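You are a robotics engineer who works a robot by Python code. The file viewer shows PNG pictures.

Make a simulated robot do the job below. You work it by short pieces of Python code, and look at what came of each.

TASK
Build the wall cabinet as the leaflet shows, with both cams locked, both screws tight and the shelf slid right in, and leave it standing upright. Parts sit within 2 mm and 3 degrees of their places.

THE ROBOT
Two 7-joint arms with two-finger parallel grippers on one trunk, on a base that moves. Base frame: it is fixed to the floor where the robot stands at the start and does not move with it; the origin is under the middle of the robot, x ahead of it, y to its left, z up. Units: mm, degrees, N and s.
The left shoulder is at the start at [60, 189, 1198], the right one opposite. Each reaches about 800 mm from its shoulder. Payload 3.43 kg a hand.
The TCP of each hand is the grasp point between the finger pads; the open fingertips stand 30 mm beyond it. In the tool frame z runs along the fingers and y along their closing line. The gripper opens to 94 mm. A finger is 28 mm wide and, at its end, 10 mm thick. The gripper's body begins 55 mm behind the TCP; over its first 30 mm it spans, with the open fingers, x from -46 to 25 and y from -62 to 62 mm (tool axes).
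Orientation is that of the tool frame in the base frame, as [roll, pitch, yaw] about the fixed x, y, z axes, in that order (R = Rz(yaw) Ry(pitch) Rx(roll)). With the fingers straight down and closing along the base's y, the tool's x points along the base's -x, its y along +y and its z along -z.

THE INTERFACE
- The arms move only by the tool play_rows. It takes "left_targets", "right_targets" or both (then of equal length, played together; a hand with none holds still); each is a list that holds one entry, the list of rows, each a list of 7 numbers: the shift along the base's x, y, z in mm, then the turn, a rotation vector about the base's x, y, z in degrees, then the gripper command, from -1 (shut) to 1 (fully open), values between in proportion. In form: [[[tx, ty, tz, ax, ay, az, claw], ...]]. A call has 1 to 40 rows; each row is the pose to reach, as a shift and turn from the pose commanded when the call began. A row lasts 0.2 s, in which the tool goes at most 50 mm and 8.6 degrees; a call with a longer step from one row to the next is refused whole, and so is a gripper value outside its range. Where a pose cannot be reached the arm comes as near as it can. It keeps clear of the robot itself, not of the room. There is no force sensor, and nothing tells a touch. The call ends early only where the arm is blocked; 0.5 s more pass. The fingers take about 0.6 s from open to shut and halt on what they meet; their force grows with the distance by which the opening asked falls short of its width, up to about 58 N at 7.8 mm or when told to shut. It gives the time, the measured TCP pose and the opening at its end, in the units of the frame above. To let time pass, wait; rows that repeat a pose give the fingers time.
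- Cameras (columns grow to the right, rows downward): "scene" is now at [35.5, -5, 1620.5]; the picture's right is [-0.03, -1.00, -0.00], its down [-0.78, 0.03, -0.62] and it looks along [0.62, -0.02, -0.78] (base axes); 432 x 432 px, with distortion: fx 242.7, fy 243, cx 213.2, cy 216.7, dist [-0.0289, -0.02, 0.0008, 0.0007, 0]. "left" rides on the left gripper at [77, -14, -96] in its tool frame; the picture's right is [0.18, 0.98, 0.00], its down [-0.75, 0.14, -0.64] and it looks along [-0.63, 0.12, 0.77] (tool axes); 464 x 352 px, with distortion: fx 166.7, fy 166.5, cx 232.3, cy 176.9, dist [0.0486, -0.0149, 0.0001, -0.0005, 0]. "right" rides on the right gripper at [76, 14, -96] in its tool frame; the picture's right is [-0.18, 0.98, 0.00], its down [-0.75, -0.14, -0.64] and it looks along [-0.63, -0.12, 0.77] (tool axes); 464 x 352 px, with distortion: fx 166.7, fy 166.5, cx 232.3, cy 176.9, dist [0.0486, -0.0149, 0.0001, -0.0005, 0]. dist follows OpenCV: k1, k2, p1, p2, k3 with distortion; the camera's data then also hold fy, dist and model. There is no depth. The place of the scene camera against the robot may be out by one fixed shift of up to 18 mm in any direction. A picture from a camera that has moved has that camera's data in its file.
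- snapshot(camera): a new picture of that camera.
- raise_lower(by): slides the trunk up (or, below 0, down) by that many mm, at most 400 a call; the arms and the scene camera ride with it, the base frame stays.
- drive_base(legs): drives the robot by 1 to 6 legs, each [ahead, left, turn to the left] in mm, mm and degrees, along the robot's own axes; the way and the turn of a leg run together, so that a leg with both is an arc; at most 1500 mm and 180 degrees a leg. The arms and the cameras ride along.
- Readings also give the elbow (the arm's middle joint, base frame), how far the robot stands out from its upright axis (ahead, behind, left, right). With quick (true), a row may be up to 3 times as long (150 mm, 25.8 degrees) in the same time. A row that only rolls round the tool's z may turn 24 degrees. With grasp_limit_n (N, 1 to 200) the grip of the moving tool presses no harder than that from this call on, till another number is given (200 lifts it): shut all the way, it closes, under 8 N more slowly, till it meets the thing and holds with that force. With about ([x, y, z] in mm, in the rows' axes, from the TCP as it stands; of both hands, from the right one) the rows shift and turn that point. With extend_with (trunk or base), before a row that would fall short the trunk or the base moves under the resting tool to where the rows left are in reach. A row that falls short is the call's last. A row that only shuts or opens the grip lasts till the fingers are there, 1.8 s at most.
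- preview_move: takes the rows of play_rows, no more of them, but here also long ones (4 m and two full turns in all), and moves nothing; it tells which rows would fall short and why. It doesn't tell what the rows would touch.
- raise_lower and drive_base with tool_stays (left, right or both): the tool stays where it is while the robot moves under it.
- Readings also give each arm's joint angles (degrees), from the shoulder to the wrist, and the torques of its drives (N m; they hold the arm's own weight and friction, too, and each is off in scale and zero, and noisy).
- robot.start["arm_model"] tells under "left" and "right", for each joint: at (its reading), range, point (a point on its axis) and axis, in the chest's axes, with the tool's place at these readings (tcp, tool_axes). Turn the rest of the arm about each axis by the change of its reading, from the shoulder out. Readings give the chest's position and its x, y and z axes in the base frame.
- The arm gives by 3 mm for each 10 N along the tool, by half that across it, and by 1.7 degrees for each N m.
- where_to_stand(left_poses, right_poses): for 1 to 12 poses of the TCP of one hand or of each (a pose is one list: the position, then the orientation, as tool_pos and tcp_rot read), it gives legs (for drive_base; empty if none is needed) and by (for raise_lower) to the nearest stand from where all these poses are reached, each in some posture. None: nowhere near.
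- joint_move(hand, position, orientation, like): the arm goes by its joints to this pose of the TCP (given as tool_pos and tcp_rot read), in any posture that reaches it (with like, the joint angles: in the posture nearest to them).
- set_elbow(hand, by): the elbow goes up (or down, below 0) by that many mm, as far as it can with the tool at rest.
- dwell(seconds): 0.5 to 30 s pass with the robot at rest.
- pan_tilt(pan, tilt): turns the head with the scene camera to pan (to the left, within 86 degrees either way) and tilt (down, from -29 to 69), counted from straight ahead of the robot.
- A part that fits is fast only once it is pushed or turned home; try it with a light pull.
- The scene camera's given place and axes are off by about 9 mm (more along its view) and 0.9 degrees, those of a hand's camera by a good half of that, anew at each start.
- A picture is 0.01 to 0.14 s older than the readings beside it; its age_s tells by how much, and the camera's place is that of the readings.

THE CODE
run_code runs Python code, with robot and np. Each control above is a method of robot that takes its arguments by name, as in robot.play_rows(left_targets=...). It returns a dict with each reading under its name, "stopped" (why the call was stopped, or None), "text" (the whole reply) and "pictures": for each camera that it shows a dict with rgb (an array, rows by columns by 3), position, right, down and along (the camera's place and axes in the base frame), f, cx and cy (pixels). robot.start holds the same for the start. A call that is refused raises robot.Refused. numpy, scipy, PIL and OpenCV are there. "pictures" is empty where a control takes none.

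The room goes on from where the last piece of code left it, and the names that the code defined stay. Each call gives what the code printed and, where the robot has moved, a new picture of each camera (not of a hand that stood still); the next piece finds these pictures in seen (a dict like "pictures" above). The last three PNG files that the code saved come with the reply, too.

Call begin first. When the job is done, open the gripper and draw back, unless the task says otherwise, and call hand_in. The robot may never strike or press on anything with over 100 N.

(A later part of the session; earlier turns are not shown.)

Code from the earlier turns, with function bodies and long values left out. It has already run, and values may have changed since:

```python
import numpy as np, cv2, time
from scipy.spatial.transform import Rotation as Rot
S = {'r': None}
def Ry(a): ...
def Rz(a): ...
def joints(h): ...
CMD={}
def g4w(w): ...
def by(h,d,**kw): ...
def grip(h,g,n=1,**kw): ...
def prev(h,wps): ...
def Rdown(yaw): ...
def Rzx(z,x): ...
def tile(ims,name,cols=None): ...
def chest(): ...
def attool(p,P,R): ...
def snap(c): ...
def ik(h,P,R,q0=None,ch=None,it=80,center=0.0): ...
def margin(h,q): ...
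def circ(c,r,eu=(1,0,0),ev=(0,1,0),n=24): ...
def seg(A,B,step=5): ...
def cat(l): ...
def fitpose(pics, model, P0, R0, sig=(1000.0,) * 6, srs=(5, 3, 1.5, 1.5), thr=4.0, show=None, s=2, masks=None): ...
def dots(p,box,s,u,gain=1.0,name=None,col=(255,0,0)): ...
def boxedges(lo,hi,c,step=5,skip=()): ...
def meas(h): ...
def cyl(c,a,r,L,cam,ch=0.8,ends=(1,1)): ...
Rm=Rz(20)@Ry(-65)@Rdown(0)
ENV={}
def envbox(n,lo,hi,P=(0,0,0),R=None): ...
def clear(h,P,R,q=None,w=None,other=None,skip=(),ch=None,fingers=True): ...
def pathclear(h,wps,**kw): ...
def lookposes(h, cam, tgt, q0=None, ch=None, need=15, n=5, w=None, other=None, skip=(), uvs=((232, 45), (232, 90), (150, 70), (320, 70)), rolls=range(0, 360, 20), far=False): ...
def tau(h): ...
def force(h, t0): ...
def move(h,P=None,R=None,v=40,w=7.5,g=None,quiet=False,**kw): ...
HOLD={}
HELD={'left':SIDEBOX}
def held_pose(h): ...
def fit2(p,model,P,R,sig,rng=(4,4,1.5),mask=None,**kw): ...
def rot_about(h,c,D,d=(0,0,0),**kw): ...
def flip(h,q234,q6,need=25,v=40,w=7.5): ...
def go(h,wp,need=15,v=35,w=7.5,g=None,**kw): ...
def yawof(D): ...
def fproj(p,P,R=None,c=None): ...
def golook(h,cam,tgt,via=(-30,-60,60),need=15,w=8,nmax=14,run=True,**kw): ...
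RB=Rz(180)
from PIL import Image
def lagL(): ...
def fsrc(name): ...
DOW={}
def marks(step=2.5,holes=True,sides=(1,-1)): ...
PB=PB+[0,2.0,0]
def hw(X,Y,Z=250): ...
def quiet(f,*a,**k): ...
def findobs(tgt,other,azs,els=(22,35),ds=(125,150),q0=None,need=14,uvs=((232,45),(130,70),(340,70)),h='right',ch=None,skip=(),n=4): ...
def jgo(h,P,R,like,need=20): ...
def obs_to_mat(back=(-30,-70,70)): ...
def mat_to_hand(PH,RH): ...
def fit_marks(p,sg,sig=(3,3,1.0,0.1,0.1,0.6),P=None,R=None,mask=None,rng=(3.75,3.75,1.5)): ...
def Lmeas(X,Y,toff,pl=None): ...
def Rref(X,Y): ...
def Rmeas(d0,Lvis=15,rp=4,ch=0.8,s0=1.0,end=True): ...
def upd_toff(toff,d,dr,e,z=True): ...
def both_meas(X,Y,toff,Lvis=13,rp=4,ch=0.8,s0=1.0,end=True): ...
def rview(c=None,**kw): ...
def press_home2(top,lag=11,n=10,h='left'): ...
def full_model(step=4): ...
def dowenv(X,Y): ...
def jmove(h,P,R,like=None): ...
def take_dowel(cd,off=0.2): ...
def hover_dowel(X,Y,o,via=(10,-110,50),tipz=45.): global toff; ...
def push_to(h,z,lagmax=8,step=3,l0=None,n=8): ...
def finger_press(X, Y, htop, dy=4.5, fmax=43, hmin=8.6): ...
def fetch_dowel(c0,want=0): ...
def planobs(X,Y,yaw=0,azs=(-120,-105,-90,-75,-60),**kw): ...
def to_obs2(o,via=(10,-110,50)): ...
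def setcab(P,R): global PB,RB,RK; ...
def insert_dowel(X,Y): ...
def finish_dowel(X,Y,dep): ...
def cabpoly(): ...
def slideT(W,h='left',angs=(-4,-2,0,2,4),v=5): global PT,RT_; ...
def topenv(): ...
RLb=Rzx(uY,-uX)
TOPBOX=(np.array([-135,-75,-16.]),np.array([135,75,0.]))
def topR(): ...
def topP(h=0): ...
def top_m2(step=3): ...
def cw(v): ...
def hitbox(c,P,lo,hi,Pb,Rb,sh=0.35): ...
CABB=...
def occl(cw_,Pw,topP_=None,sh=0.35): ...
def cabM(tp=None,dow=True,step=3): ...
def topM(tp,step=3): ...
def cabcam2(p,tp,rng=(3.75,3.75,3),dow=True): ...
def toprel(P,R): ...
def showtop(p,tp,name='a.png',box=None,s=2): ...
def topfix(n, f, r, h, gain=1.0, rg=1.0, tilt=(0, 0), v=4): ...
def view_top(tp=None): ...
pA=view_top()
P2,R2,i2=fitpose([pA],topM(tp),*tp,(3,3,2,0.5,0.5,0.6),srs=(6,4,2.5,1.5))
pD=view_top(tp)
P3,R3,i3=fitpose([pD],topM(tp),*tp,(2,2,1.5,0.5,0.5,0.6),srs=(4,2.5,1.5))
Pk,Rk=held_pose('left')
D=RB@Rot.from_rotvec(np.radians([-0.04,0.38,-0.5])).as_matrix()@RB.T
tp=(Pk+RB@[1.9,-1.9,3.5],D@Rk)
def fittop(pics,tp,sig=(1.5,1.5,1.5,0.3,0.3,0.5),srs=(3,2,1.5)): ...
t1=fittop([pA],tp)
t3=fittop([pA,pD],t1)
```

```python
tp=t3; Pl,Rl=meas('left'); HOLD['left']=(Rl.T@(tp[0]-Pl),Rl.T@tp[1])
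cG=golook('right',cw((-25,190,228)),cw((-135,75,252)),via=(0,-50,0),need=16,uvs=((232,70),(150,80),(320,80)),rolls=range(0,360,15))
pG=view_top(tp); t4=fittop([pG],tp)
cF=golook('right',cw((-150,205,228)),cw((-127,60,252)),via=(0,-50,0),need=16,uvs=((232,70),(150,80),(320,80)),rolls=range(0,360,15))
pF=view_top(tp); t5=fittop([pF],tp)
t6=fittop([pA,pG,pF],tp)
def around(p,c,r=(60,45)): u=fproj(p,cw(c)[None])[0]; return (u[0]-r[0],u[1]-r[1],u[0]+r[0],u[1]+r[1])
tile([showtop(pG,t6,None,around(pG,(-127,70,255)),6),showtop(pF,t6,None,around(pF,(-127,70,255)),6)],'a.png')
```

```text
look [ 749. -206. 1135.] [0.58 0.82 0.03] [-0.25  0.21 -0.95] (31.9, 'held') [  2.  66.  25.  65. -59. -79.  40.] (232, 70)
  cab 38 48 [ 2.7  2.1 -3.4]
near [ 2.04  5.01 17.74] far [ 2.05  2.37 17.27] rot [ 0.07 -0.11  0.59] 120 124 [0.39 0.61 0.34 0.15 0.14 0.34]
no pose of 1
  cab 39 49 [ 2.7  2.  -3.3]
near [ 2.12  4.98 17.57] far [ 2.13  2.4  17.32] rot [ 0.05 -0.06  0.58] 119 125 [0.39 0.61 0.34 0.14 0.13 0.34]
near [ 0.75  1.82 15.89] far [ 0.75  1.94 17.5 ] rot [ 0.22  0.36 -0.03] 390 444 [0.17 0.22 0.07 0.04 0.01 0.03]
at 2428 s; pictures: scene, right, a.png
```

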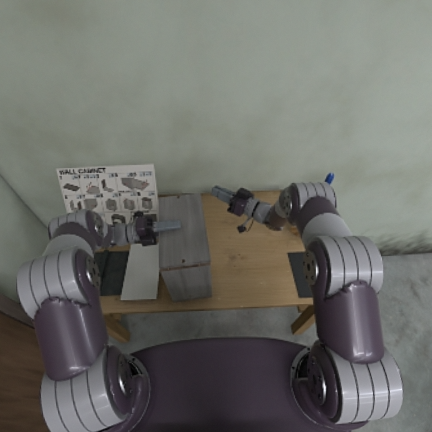

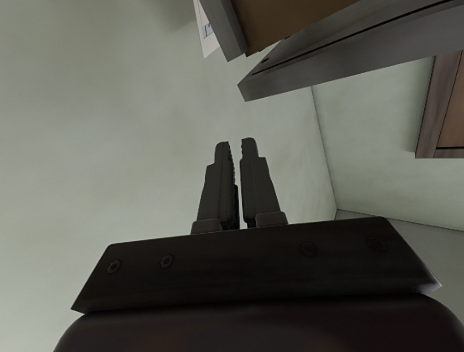

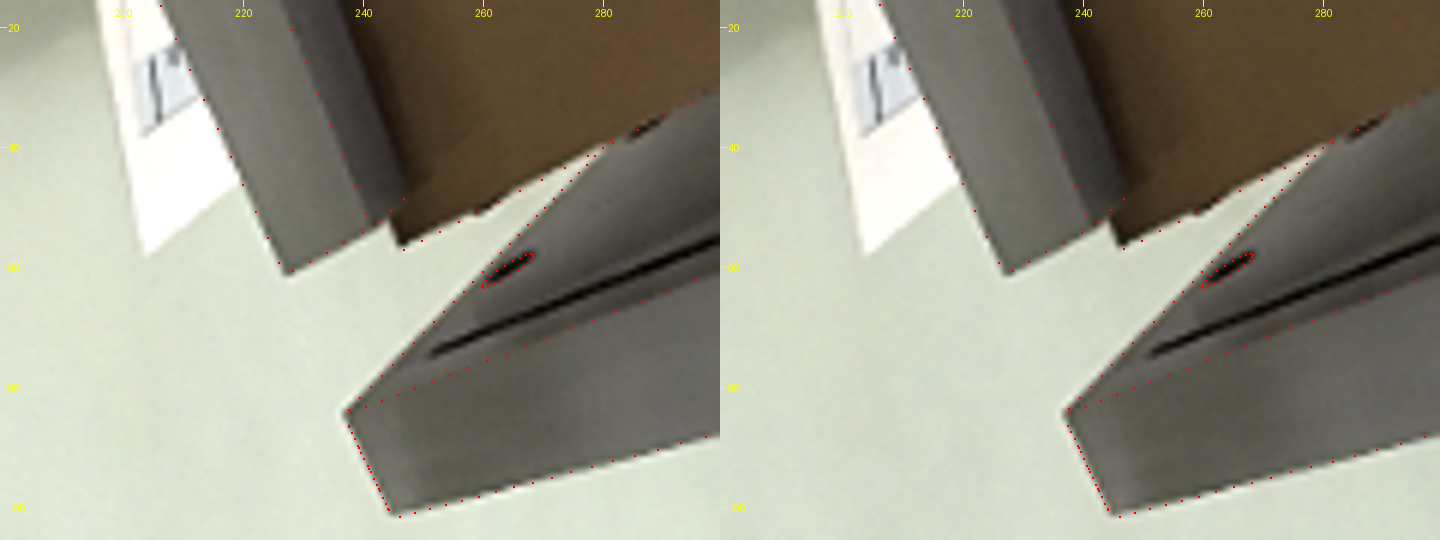

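```python
tp=t6; HOLD['left']=(Rl.T@(tp[0]-Pl),Rl.T@tp[1])
go('right',[(CMD['right'][0]+[-40,-70,0],None)])
o=lookposes('right',cw((245,150,236)),cw((127,45,255)),w=8,need=16,n=6,uvs=((232,70),(232,40),(200,70)),rolls=range(0,360,10))
o=[c for c in o if abs(c[2][2,0])>0.85]
for c in o[:5]:
    wp=[(c[1]+[0,-90,20],c[2]),(c[1],c[2])]; print(c[1].round(),c[2][:,0].round(2),c[5],pathclear('right',wp,w=8)[0],prev('right',wp)[:80])
```

```text
(44.5, 'held') margin 31 [ 12.  61.  29.  71. -68. -84.  36.] 
t=2429.0 right: pos [ 706.5 -277.1 1135.8] err [-2.  -0.6  0.3] rerr [-0.2 -0.1 -0.1] w 8.8 q [ 12.  60.  30.  72. -68. -84.  35.] 
   33 [ 513. -228. 1097.] z [0.67 0.74 0.11] x [-0.68  0.66 -0.3 ] [   7.   53.   58.   90.  -59. -108.   54.] (34.2, 'held') (232, 40)
   33 [ 509. -226. 1109.] z [0.67 0.74 0.11] x [-0.62  0.63 -0.46] [   6.   49.   60.   93.  -59. -108.   44.] (31.5, 'held') (232, 40)
   33 [ 515. -227. 1084.] z [0.67 0.74 0.12] x [-0.73  0.68 -0.13] [   7.   56.   57.   88.  -59. -109.   64.] (35.9, 'held') (232, 40)
   31 [ 515. -226. 1072.] z [0.67 0.74 0.12] x [-0.75  0.67  0.04] [   6.   60.   56.   86.  -59. -109.   74.] (34.9, 'sR') (232, 40)
   31 [ 505. -223. 1121.] z [0.67 0.73 0.1 ] x [-0.54  0.58 -0.61] [   6.   45.   62.   94.  -58. -108.   34.] (28.4, 'held') (232, 40)
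   30 [ 443. -161. 1145.] z [ 0.58  0.82 -0.03] x [ 0.19 -0.17 -0.97] [ -10.   29.   71.  106.  -47. -106.  -33.] (28.8, 'held') (200, 70)
[ 443. -161. 1145.] [ 0.19 -0.17 -0.97] (200, 70) (28.8, 'held') every row is in reach
[ 436. -154. 1140.] [ 0.3  -0.28 -0.91] (200, 70) (32.1, 'held') right hand would fall short: row 2 (row 2: the arm would meet the robot's body; 
[ 451. -169. 1148.] [ 0.07 -0.05 -1.  ] (200, 70) (25.1, 'held') every row is in reach
[ 464. -191. 1156.] [ 0.03  0.1  -0.99] (232, 40) (29.4, 'held') every row is in reach
[ 483. -207. 1147.] [-0.22  0.33 -0.92] (232, 40) (25.8, 'held') every row is in reach
at 2429 s; pictures: scene, right
```

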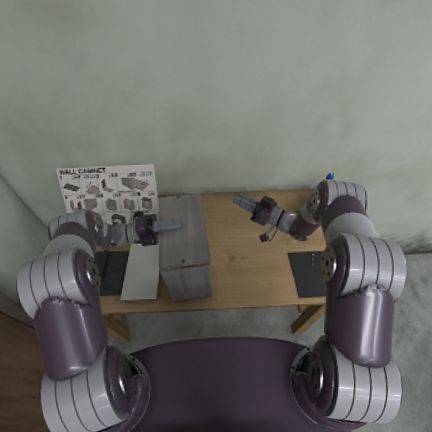

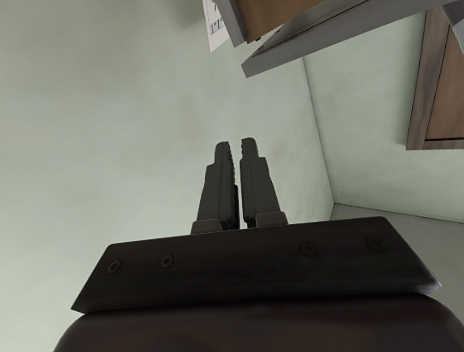

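```python
c=o[0]; go('right',[(c[1]+[0,-90,20],c[2]),(c[1],c[2])],v=25)
tp=held_pose('left'); pA2=view_top(tp); t7=fittop([pA2],tp); t8=fittop([pA,pG,pA2],tp)
showtop(pA2,t8,'a.png',(60,20,330,150),5)
```

```text
(28.6, 'held') margin 7 [ -10.   33.   65.  109.  -48. -108.  -35.] 
t=2432.5 right: pos [ 442.4 -163.3 1147.4] err [-1.1 -1.8  2.5] rerr [-0.   0.1  0.1] w 8.8 q [ -10.   33.   65.  110.  -48. -108.  -35.] 
  cab 139 155 [ 1.2  1.3 -2.6]
near [ 1.46  4.86 15.98] far [ 1.5   0.35 17.48] rot [0.23 0.34 1.02] 347 382 [0.19 0.14 0.06 0.04 0.02 0.03]
near [ 0.31  1.4  16.14] far [ 0.32  1.15 17.75] rot [0.21 0.36 0.06] 525 666 [0.14 0.18 0.05 0.03 0.01 0.03]
at 2432 s; pictures: scene, right, a.png
```

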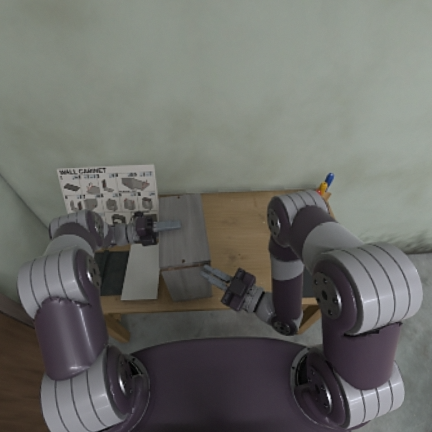

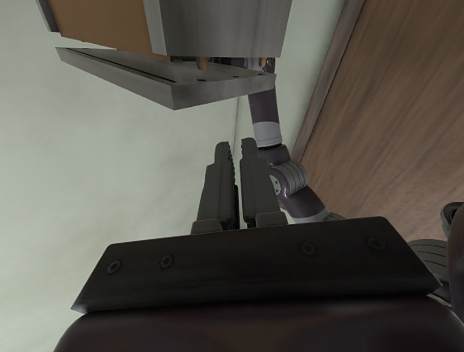

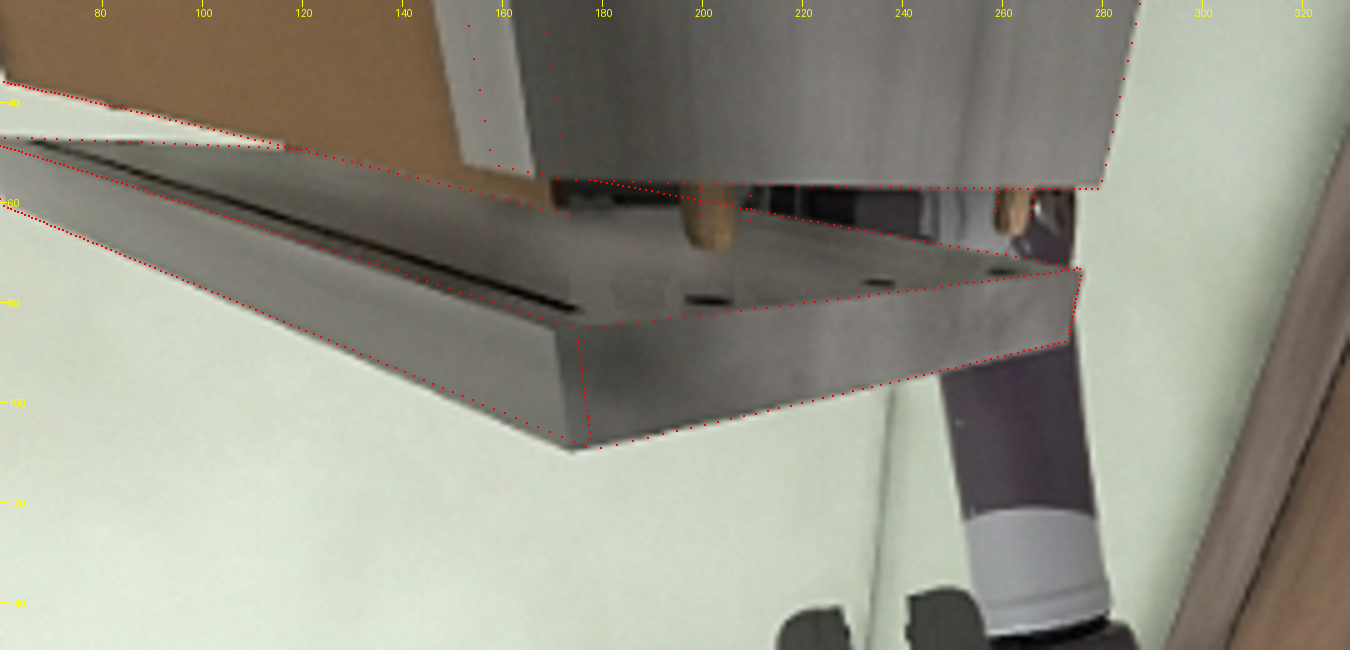

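```python
def cabM(tp=None,dow=True,step=4):
    def m(c):
        l=[]
        for lo,hi in CABB[:2]:
            P,T=cat(boxedges(lo,hi,c,1.0)); v=np.abs(T[:,2])>0.9; i=np.arange(len(P)); k=(v&((P[:,2]>205)|(i%5==0)))|(~v&(i%step==0)); l.append((P[k],T[k]))
        l+=boxedges(*CABB[3],c,step*2)
        if dow:
            for X,Y in DOW: l.append(cyl(np.array([X,Y,253.5]),np.array([0,0,1.]),4,6,c,0,(0,0)))
        P,T=cat(l); k=~occl(cw(c),P@RB.T+PB,tp)
        return P[k],T[k]
    return m
def cabcam2(p,tp,rng=(4.5,4.5,3),dow=True,off=(1,-2,-3.3)):
    P1,R1,i1=fit2(p,cabM(tp,dow),PB+off,RB,(2,2,2,0.3,0.3,0.4),rng); D=RB@R1.T
    print('  cab',i1['inl'],i1['n'],(P1+R1@[0,0,250]-cw((0,0,250))).round(1),i1['sd']); return attool(p,PB+D@(p['tp']-P1),D@p['tR'])
pA2=view_top(tp); t7=fittop([pA2],tp)
pA_=cabcam2(pA,tp,off=(0,0,0)); pG_=cabcam2(pG,tp,off=(0,0,0)); t8=fittop([pA_,pG_,pA2],tp)
showtop(pA2,t7,'a.png',(40,10,310,130),5)
```

```text
cab 151 165 [-0.5 -3.2 -2.7] [0.44 0.33 0.26 0.08 0.11 0.03]
near [-0.61 -0.39 16.15] far [-0.59 -3.03 17.52] rot [0.17 0.31 0.59] 349 377 [0.2  0.14 0.06 0.04 0.02 0.03]
  cab 128 128 [0.1 0.3 0.2] [0.78 0.59 0.44 0.08 0.19 0.11]
  cab 67 68 [-0.3 -0.4  0.5] [1.08 1.38 0.51 0.25 0.21 0.32]
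near [-0.11  0.5  16.15] far [-0.1  -0.64 17.37] rot [0.18 0.28 0.26] 442 644 [0.13 0.17 0.05 0.03 0.01 0.03]
at 2432 s; pictures: a.png
```

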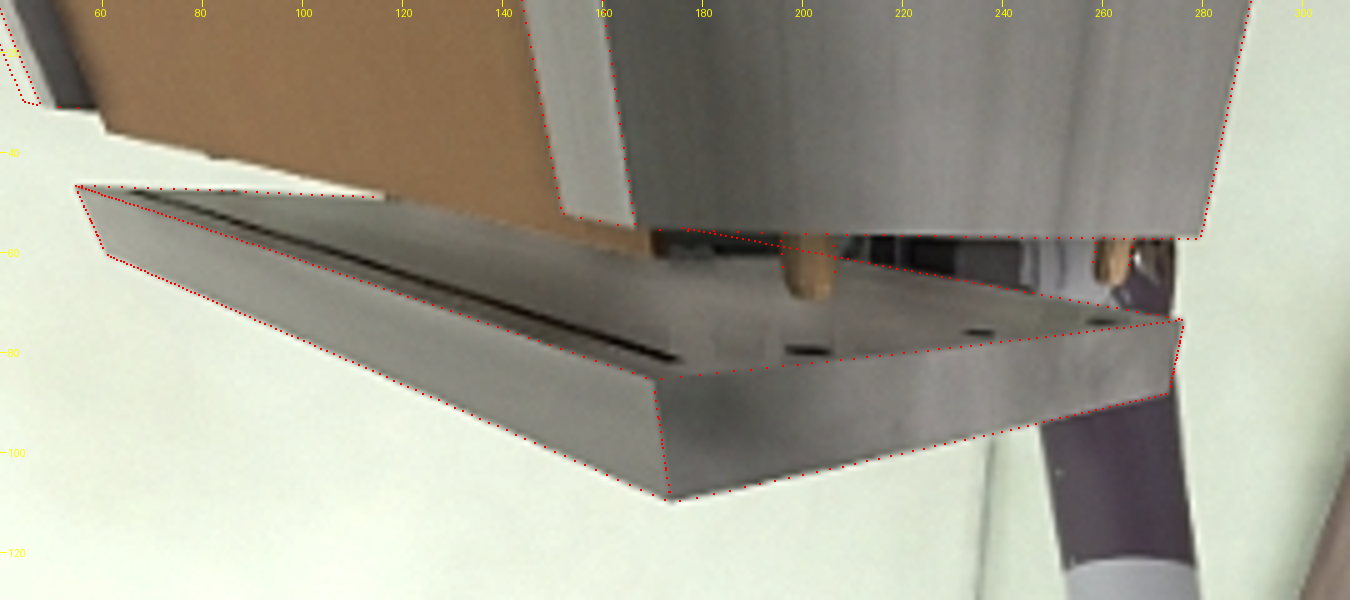

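```python
def cabcam3(p,tp,P0,R0,angs=(-0.9,-0.6,-0.3,0,0.3,0.6,0.9),piv=(135,75,250),pr=True):
    m=cabM(tp); best=None; c=P0+R0@np.array(piv,float)
    for a in angs:
        o=fitpose([p],m,c+Rz(a)@(P0-c),Rz(a)@R0,(1.5,1.5,1.5,0.3,0.3,0.5),srs=(2.5,1.5,1.5))
        if len(angs)>1 and pr: print('   ',a,o[2]['inl'],o[2]['n'],round(yawof(o[1]@RB.T),2))
        if best is None or o[2]['inl']>best[2]['inl']: best=o
    P1,R1,i1=best; D=RB@R1.T; S['cab']=(P1,R1)
    if pr: print('  cab',i1['inl'],i1['n'],(P1+R1@[0,0,250]-cw((0,0,250))).round(1),np.degrees(Rot.from_matrix(R1@RB.T).as_rotvec()).round(2))
    return attool(p,PB+D@(p['tp']-P1),D@p['tR'])
pA2=cabcam3(pA2,tp,PB,RB); t7=fittop([pA2],tp); t8=fittop([pA_,pG_,pA2],tp)
showtop(pA2,t7,'a.png',(30,10,300,130),5)
```

```text
-0.9 160 173 0.0
    -0.6 159 172 0.0
    -0.3 160 172 0.0
    0 156 169 0.0
    0.3 189 190 0.51
    0.6 190 191 0.51
    0.9 190 191 0.51
  cab 190 191 [0.9 2.4 0.3] [-0.03 -0.1   0.51]
near [ 0.44  0.77 16.03] far [ 0.44  0.4  16.95] rot [0.13 0.21 0.08] 349 375 [0.2  0.14 0.06 0.04 0.02 0.03]
near [ 0.17  0.9  16.11] far [ 0.17  0.37 17.18] rot [0.16 0.24 0.12] 595 693 [0.12 0.12 0.05 0.03 0.01 0.03]
at 2432 s; pictures: a.png
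```

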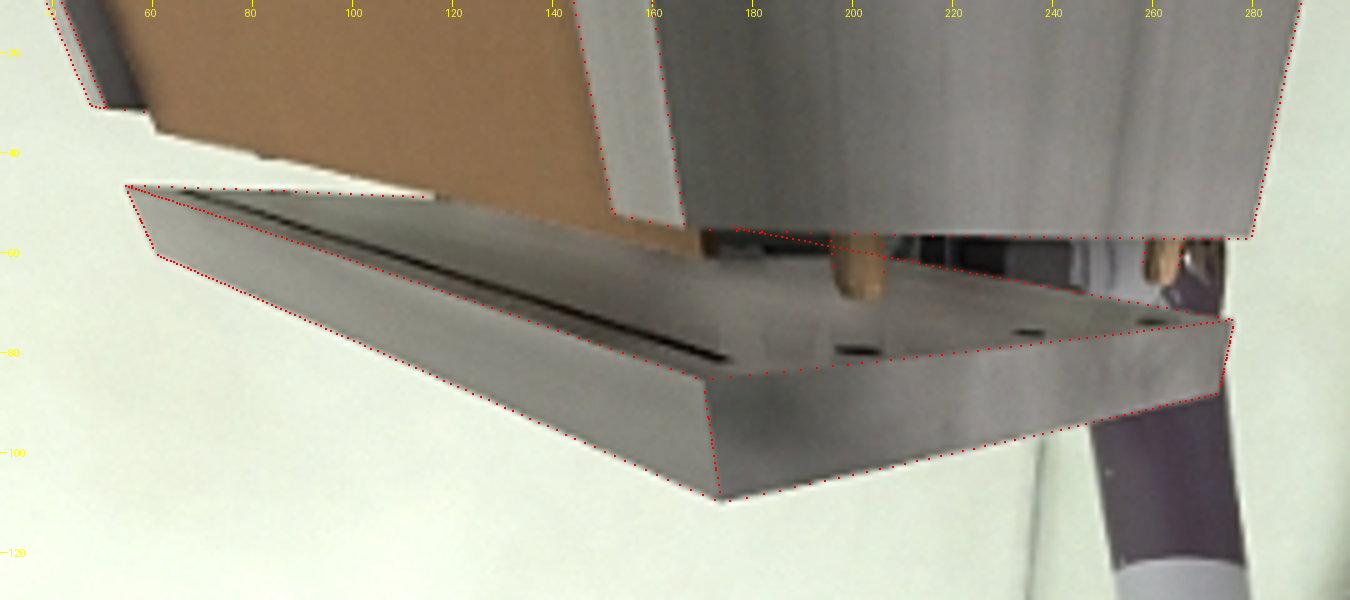

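```python
S['camref']=pA2; Pl,Rl=meas('left'); HOLD['left']=(Rl.T@(t7[0]-Pl),Rl.T@t7[1])
def mtop(show=None,pr=True):
    tp=held_pose('left') if 'left' in HELD else S['top']; p=attool(snap('right'),S['camref']['tp'],S['camref']['tR'])
    p=cabcam3(p,tp,PB,RB,angs=(-0.3,0,0.3),pr=False); S['camref']=p
    best=None
    for P0 in(tp,S.get('top',tp)):
        o=fitpose([p],topM(P0),*P0,(1.5,1.5,1.5,0.3,0.3,0.5),srs=(3,2,1.5))
        if best is None or o[2]['inl']>best[2]['inl']: best=o
    P,R,i=best; n,f,r=toprel(P,R); S['top']=(P,R)
    print('near',n.round(2),'far',f.round(2),'rot',r.round(2),i['inl'],i['n'],'| cab moved',(S['cab'][0]+S['cab'][1]@[0,0,250]-cw((0,0,250))).round(1))
    if show: showtop(p,(P,R),show,(30,10,300,130),5)
    return n,f,r
n,f,r=mtop()
for k in range(6):
    m=(n+f)/2
    if max(np.abs(n[:2]).max(),np.abs(f[:2]).max())<0.45 and abs(m[2]-11.5)<1: break
    topfix(n,f,r*(np.abs(r)>0.2),11.5,gain=0.6,rg=0.5,v=2); n,f,r=mtop()
mtop('a.png')
```

```text
near [ 0.44  0.75 16.03] far [ 0.44  0.4  16.84] rot [0.15 0.18 0.08] 350 377 | cab moved [0. 0. 0.]
near [ 0.95  0.87 12.93] far [ 0.95  0.38 13.61] rot [0.11 0.15 0.11] 345 379 | cab moved [0.3 0.5 0.2]
near [ 0.17  0.26 11.76] far [ 0.17 -0.02 12.37] rot [0.12 0.14 0.06] 327 363 | cab moved [-0.   0.1  0.1]
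near [ 0.15  0.26 11.77] far [ 0.16  0.   12.36] rot [0.12 0.13 0.06] 328 364 | cab moved [ 0.  0. -0.]
at 2434 s; pictures: scene, left, a.png
```

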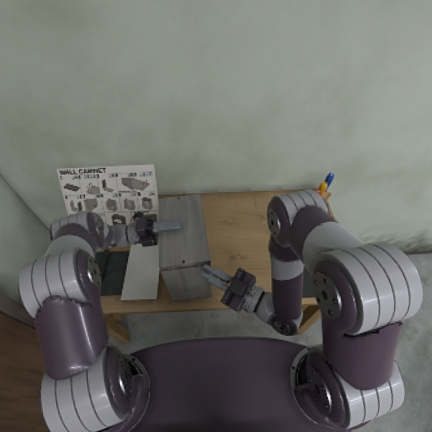

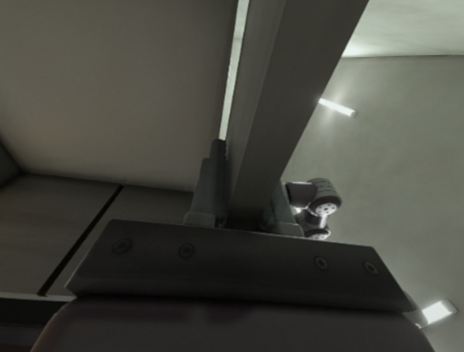

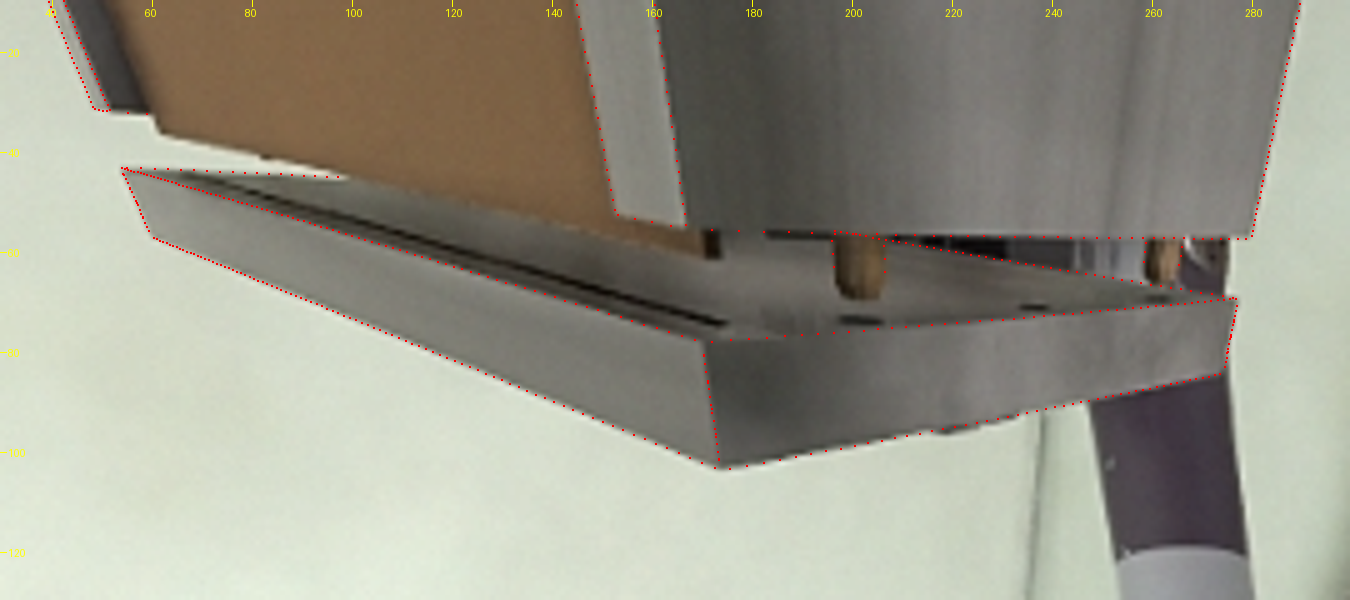

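```python
t0=tau('left'); l0=meas('left')[0][2]-CMD['left'][0][2]
for k in range(5):
    by('left',[0,0,-1.8],v=1,quiet=True); lag=meas('left')[0][2]-CMD['left'][0][2]-l0; print('lag',round(lag,1),force('left',t0).round(),end=' ')
    n,f,r=mtop('a.png')
    if lag>3 or max(np.abs(n[:2]).max(),np.abs(f[:2]).max())>1.3: break
```

```text
lag 1.0 [ 3. -0. -2.] near [-0.62  0.49 10.46] far [-0.62  0.11 11.12] rot [0.11 0.15 0.09] 327 360 | cab moved [-0.1 -0.1  0. ]
lag 1.8 [ 4. -1. -3.] near [-0.56  0.67  9.17] far [-0.56  0.37  9.64] rot [0.12 0.11 0.07] 326 356 | cab moved [0.1 0.  0. ]
lag 2.5 [ 1.  0. -2.] near [ 0.01 -0.05  8.07] far [ 0.02 -0.47  8.55] rot [0.13 0.11 0.09] 329 352 | cab moved [ 0.   0.1 -0. ]
lag 2.1 [ 6.  2. -9.] near [0.09 0.05 6.3 ] far [0.09 0.02 6.3 ] rot [0.15 0.   0.01] 323 343 | cab moved [-0.2  0.  -0. ]
lag 4.1 [  0.  -0. -12.] near [ 0.02 -0.01  5.86] far [0.02 0.03 6.03] rot [ 0.37  0.04 -0.01] 312 326 | cab moved [ 0.2  0.1 -0.1]
at 2437 s; pictures: scene, left, a.png
```

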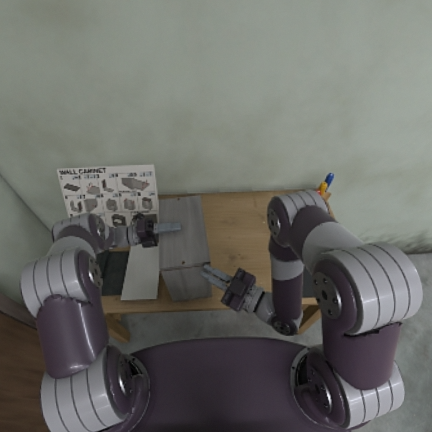

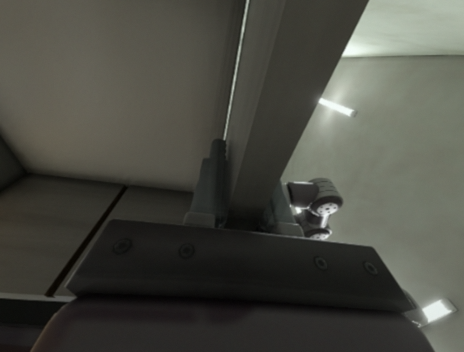

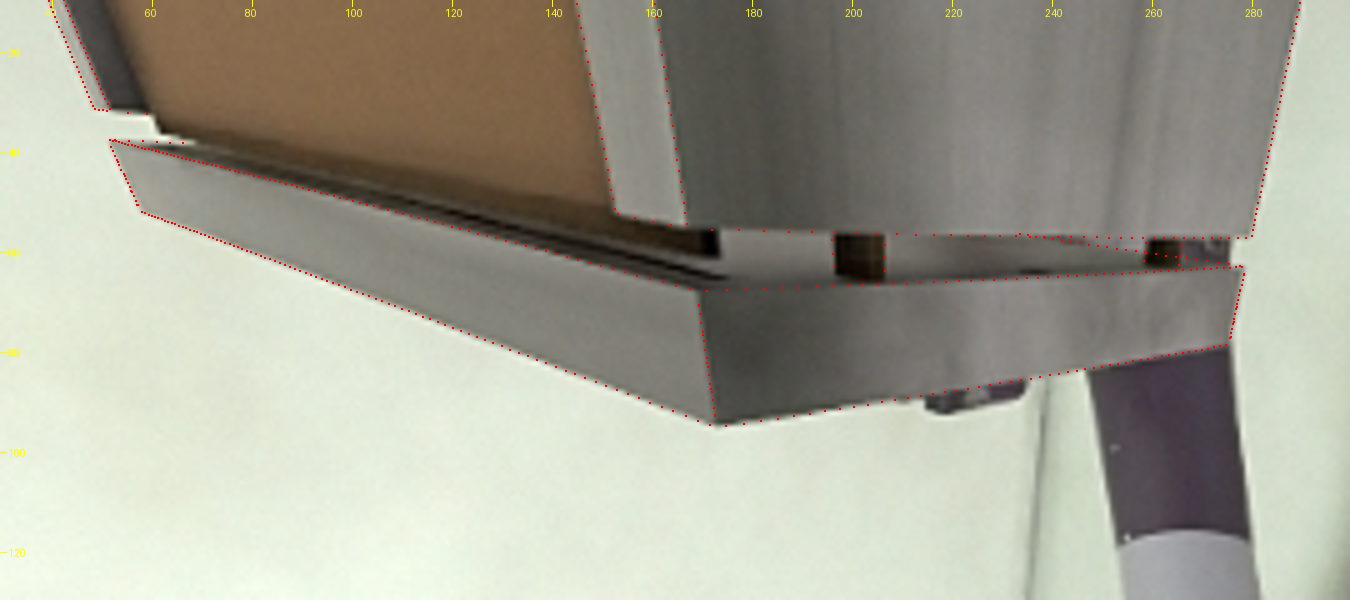

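```python
by('left',[0,0,3.5],v=2,quiet=True); grip('left',g4w(50),3); HELD.pop('left')
by('left',-CMD['left'][1][:,2]*95,v=12,quiet=True)
envbox('toppanel',(-135,-75,250),(135,75,273),PB,RB)
for k in list(ENV):
    if k.startswith('dow'): ENV.pop(k)
mtop()
c=chest()[0]
wl=[(CMD['left'][0]+[0,20,110],RLb),(c+[480,300,-100],Rzx([0.7,-0.7,0],[0.7,0.7,0])),(c+[450,260,-110],Rm@Rz(0))]
print(pathclear('left',wl),prev('left',wl))
```

```text
t=2438.8 left: pos [ 629.   -38.  1099.4] err [-2.7  0.3  0.1] rerr [-0.1 -0.1 -0.1] w 50.1 q [  19.   66.   38.   48. -102.  -96.  -63.] 
near [0.44 0.21 5.73] far [0.44 0.06 6.04] rot [0.43 0.07 0.03] 312 335 | cab moved [ 0.4 -0.7  0.2]
((28.2, 'toppanel'), 'ikerr', 0.0, 'margin', 8, array([  2.,   4.,  43., 127.,  19., -59.,  -2.])) every row is in reach
at 2441 s; pictures: scene, left
```

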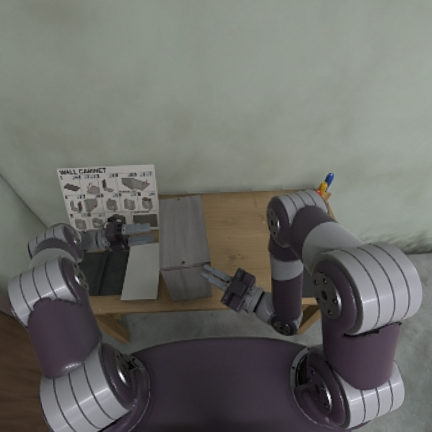

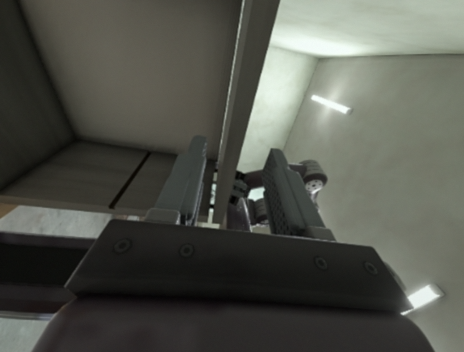

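```python
wl[-1]=(c+[470,260,-110],Rz(-8)@Rm)
go('left',wl,g=-1)
flip('left',[10,20,115],35)
for z in(1330,1400):
  ch=(np.r_[c[:2],z],chest()[1])
  for X in(115,0,-110):
    for t in(0,12):
        P=cw((X,-5,272+28)); R=Ry(-t)@Rdown(-10); q,e1,e2=ik('left',P,R,joints('left'),ch,center=10); print(z,X,t,q.round(),round(e1),round(margin('left',q)),clear('left',P,R,q,0,skip=('toppanel','sL','sR','back'),ch=ch))
```

```text
(28.2, 'toppanel') margin 8 [  9.   5.  43. 124.   4. -57.  -1.] 
t=2447.7 left: pos [ 592.8   95.8 1221.9] err [-2.4  0.1 -0.6] rerr [ 0.2  0.  -0.1] w 0.0 q [ 10.   5.  43. 124.   3. -57.  -1.] 
(65.5, 'toppanel') every row is in reach
t=2451.1 left: pos [ 499.3   73.9 1202.9] err [-3.1  0.8  1. ] rerr [-0.   0.1 -0.3] w 0.0 q [ 10.  10.  19. 116.   0.  35.  -1.] 
1330 115 0 [-17.  21.  23. 110.  -0.  26.   8.] 0 29 (32.6, 'hand')
1330 115 12 [-19.  14.  30. 115. -22.  11.  31.] 0 32 (22.2, 'hand')
1330 0 0 [-11.  39.  13.  86.  -0.  41.   2.] 0 14 (92.0, 'hand')
1330 0 12 [-13.  31.  20.  94.  -7.  23.   9.] 0 32 (71.9, 'hand')
1330 -110 0 [-8. 63. -6. 67. -0. 54. -1.] 14 1 (116.2, 'leaflet')
1330 -110 12 [-9. 52. 10. 66. -3. 41.  2.] 0 14 (116.8, 'leaflet')
1400 115 0 [-17.  30.  28. 105.  -0.  17.   8.] 0 38 (32.6, 'hand')
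1400 115 12 [-19.  11.  56.  96. -37.   7.  46.] 0 29 (22.2, 'hand')
1400 0 0 [-11.  47.  17.  83.  -0.  34.   2.] 0 21 (92.0, 'hand')
1400 0 12 [-13.  39.  24.  90. -11.  15.  13.] 0 40 (71.9, 'hand')
1400 -110 0 [ -8.  81. -19.  64.  -0.  54.  -1.] 3 1 (116.2, 'leaflet')
1400 -110 12 [-9. 59. 12. 63. -4. 34.  2.] 0 21 (116.8, 'leaflet')
at 2451 s; pictures: scene, left
```

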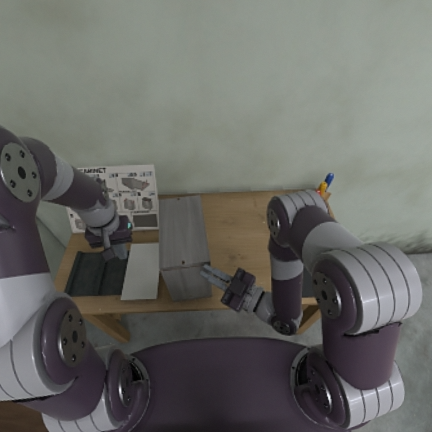

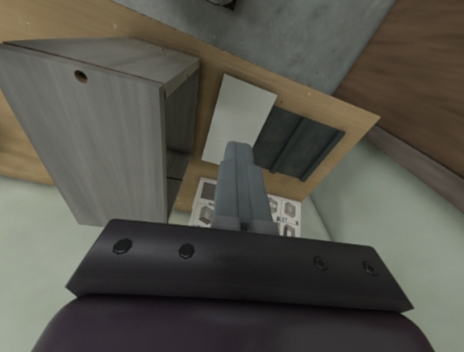

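```python
def press_top(X,Y,tilt=0,fmax=42,lagmax=20,dmax=2.5,step=3.5,h='left',yaw=-10):
    n,f,r=quiet(mtop); hh=n[2]+(f[2]-n[2])*(127-X)/254; R=Ry(-tilt)@Rdown(yaw)
    P=cw((X,Y,266+hh))-R[:,2]*28.5+[0,0,14*np.sin(np.radians(tilt))]
    wp=[(np.r_[CMD[h][0][:2],max(CMD[h][0][2],P[2]+25)],None),(P+[0,0,25],R)]; go(h,wp,need=8,skip=('toppanel','sL','sR','back'))
    move(h,P+[0,0,5],v=8,quiet=True); P0=meas(h)[0]; C0=CMD[h][0].copy(); t0=tau(h)
    try:
        for k in range(14):
            Pm_=meas(h)[0]; dl=(P0-Pm_)[:2]; dl=np.where(np.abs(dl)>1.5,dl*0.4,0)
            by(h,[dl[0],dl[1],-step],v=step/2,quiet=True); Pm_=meas(h)[0]; F=-force(h,t0)[2]; lag=(Pm_-P0)[2]-(CMD[h][0]-C0)[2]
            n,f,r=quiet(mtop); print('F',round(F),'lag',round(lag,1),'near',n[2].round(1),'far',f[2].round(1),'rx',r[0].round(2),'drift',(Pm_-P0)[:2].round())
            if F>fmax or lag>lagmax or (abs(X)>50 and (f[2]-n[2])*np.sign(X)>dmax): break
    except RuntimeError: pass
    lag=max(0,meas(h)[0][2]-CMD[h][0][2]); move(h,np.r_[C0[:2],CMD[h][0][2]+lag],v=4,quiet=True); by(h,[0,0,25],v=8,quiet=True)
    mtop('a.png')
press_top(0,5)
```

```text
(104.6, 'hand') margin 10 [-12.  37.  12.  86.  -0.  45.   3.] 
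t=2453.5 left: pos [ 629.   -79.2 1160.9] err [-0.8 -0.4 -1.1] rerr [ 0.2 -0.   0.2] w 0.0 q [-12.  37.  13.  86.  -0.  44.   3.] 
F -1 lag 1.0 near 5.9 far 6.1 rx 0.35 drift [-1. -0.]
F 0 lag 1.7 near 5.7 far 5.9 rx 0.24 drift [-1. -0.]
F 11 lag 5.4 near 5.4 far 5.5 rx -0.11 drift [-1.  0.]
F 16 lag 8.3 near 5.0 far 5.3 rx -0.18 drift [-1.  0.]
F 22 lag 10.1 near 4.2 far 4.7 rx -0.18 drift [-1.  0.]
F 28 lag 13.2 near 3.4 far 3.9 rx -0.12 drift [-1. -0.]
F 35 lag 15.9 near 2.9 far 3.5 rx -0.14 drift [-2.  0.]
F 42 lag 19.4 near 2.3 far 2.7 rx -0.12 drift [-2. -0.]
near [0.1  0.03 2.1 ] far [0.1  0.04 2.44] rot [-0.09  0.08 -0.  ] 304 321 | cab moved [-3.3 -0.   1.3]
at 2463 s; pictures: scene, left, a.png
```

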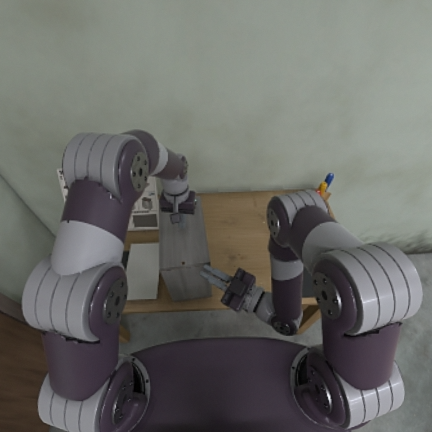

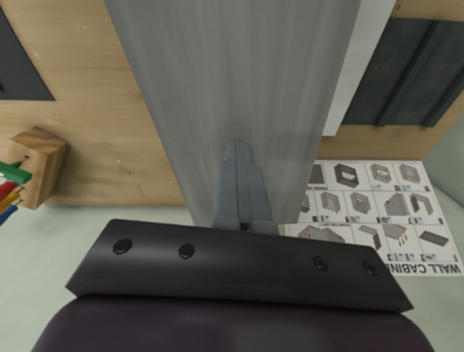

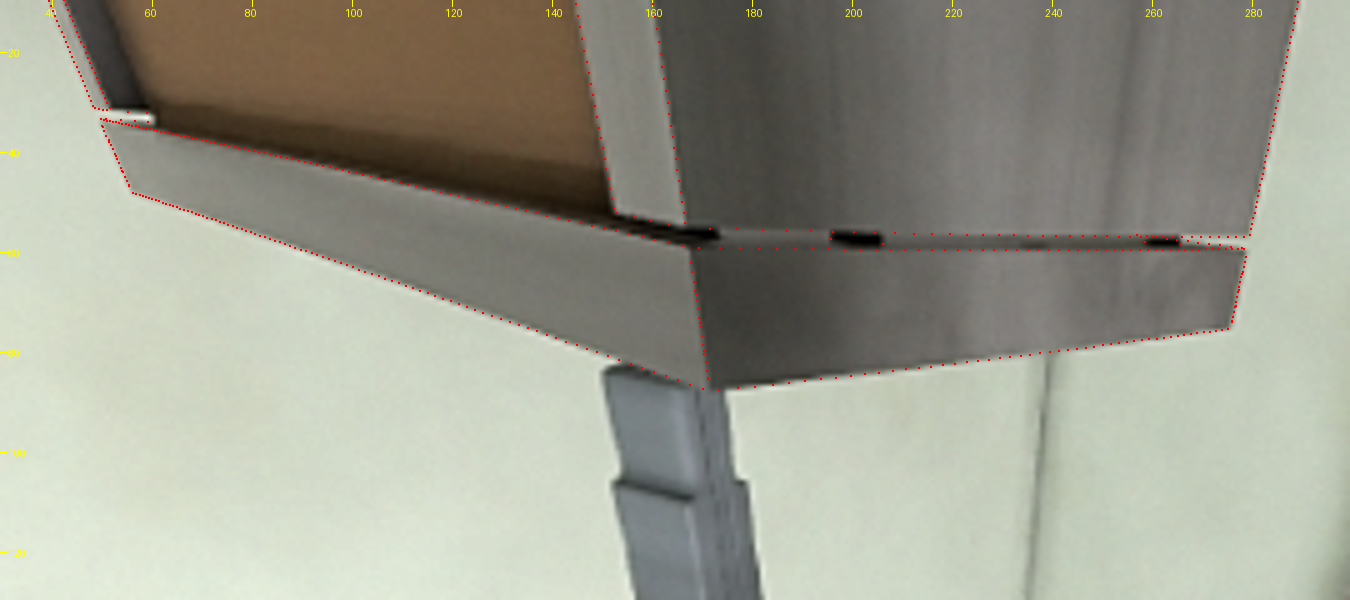

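```python
press_top(108,-3,0,dmax=3)
press_top(-108,-3,12,dmax=3)
```

```text
(55.1, 'hand') margin 11 [-17.  20.  21. 109.  -0.  30.   7.] 
t=2464.4 left: pos [ 521.1  -77.  1157.8] err [-0.4  2.9 -0.3] rerr [ 0.2 -0.1  0. ] w 0.0 q [-16.  19.  22. 109.  -0.  30.   7.] 
F 1 lag 0.7 near 1.9 far 2.4 rx 0.07 drift [1. 1.]
F 7 lag 2.3 near 2.1 far 2.4 rx -0.04 drift [-0.  0.]
F 15 lag 5.2 near 2.1 far 2.4 rx -0.06 drift [-1. -0.]
F 26 lag 9.2 near 2.0 far 2.6 rx -0.04 drift [-1.  0.]
F 31 lag 12.3 near 1.3 far 2.6 rx -0.08 drift [-1. -1.]
F 37 lag 15.0 near 1.1 far 2.8 rx -0.15 drift [-0. -1.]
F 43 lag 17.8 near 0.2 far 2.5 rx -0.05 drift [-1. -1.]
near [-0.06 -0.14  0.05] far [-0.05  0.03  2.32] rot [-0.01  0.51 -0.04] 291 310 | cab moved [-3.7 -0.2  1.6]
(56.4, 'hand') margin 13 [-9. 48.  9. 69. -3. 42.  2.] 
t=2474.8 left: pos [ 724.8  -59.6 1159.6] err [-6.   2.1 -0.8] rerr [-0.1  0.2 -0. ] w 0.0 q [-9. 47. 10. 70. -3. 41.  1.] 
F 2 lag 0.3 near 0.1 far 2.3 rx 0.05 drift [ 1. -0.]
F 6 lag 1.6 near -0.0 far 2.4 rx -0.03 drift [-0.  0.]
F 13 lag 5.0 near 0.0 far 2.3 rx 0.01 drift [-0.  0.]
F 18 lag 8.4 near 0.0 far 2.4 rx -0.0 drift [-0.  0.]
F 23 lag 11.4 near 0.1 far 2.1 rx -0.07 drift [-0. -0.]
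F 28 lag 15.0 near 0.0 far 1.6 rx -0.11 drift [ 0. -0.]
F 34 lag 18.4 near 0.1 far 1.3 rx 0.04 drift [-0.  0.]
F 39 lag 21.4 near 0.1 far 0.2 rx -0.16 drift [-1.  0.]
near [-0.04 -0.08  0.03] far [-0.04  0.02 -0.29] rot [-0.04 -0.07 -0.02] 282 306 | cab moved [-3.2 -0.1  1.5]
at 2483 s; pictures: scene, left, a.png
```

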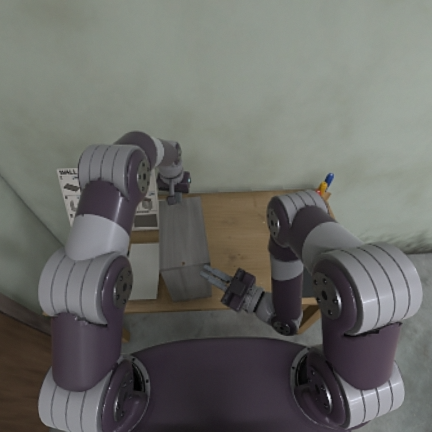

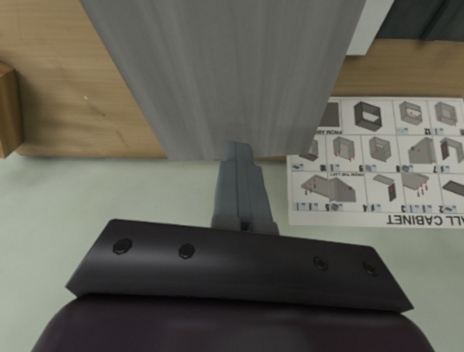

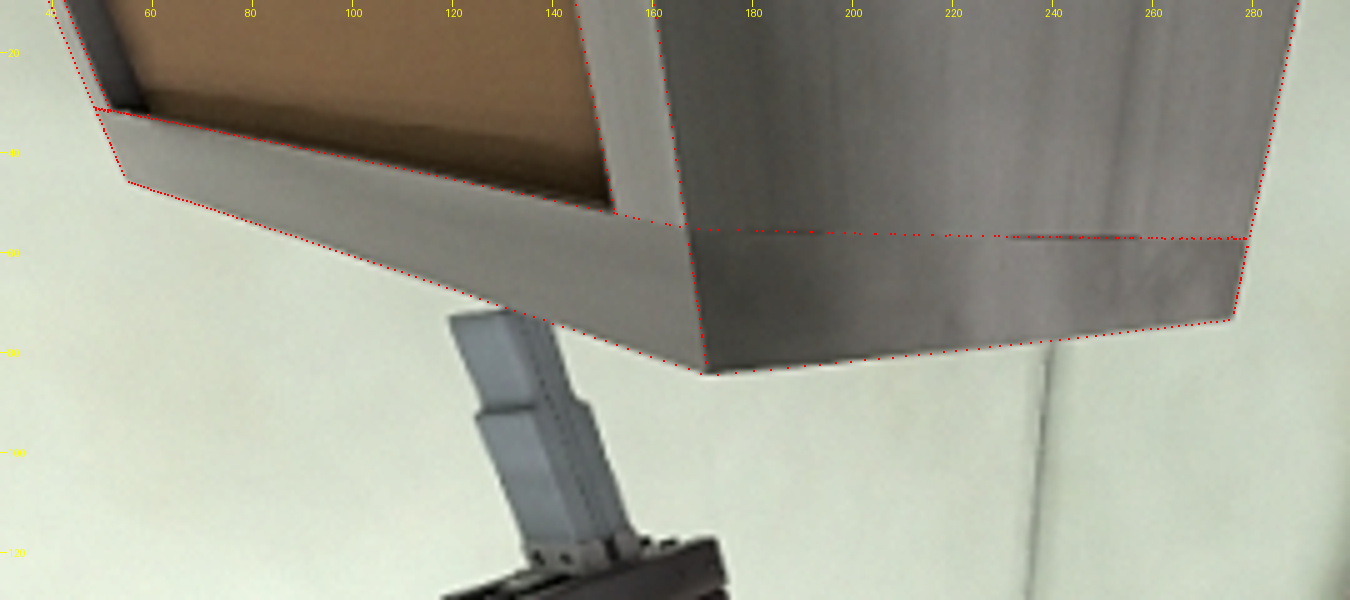

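```python
quiet(press_top,-112,-12,12,dmax=3,lagmax=20); quiet(press_top,112,-18,0,dmax=3,fmax=43); mtop()
p=S['camref']; dots(p,(130,35,300,95),8,np.zeros((0,2)),1.4,'a.png')
envbox('toppanel',(-135,-75,250),(135,75,266),PB,RB)
pl=snap('left'); Image.fromarray(pl['rgb']).resize((1392,1056),Image.BICUBIC).save('b.png')
```

```text
near [-0.22 -0.12 -0.11] far [-0.22  0.02 -1.58] rot [-0.03 -0.33 -0.03] 296 302 | cab moved [ 0.   0.  -0.1]
at 2503 s; pictures: scene, left, a.png, b.png
```

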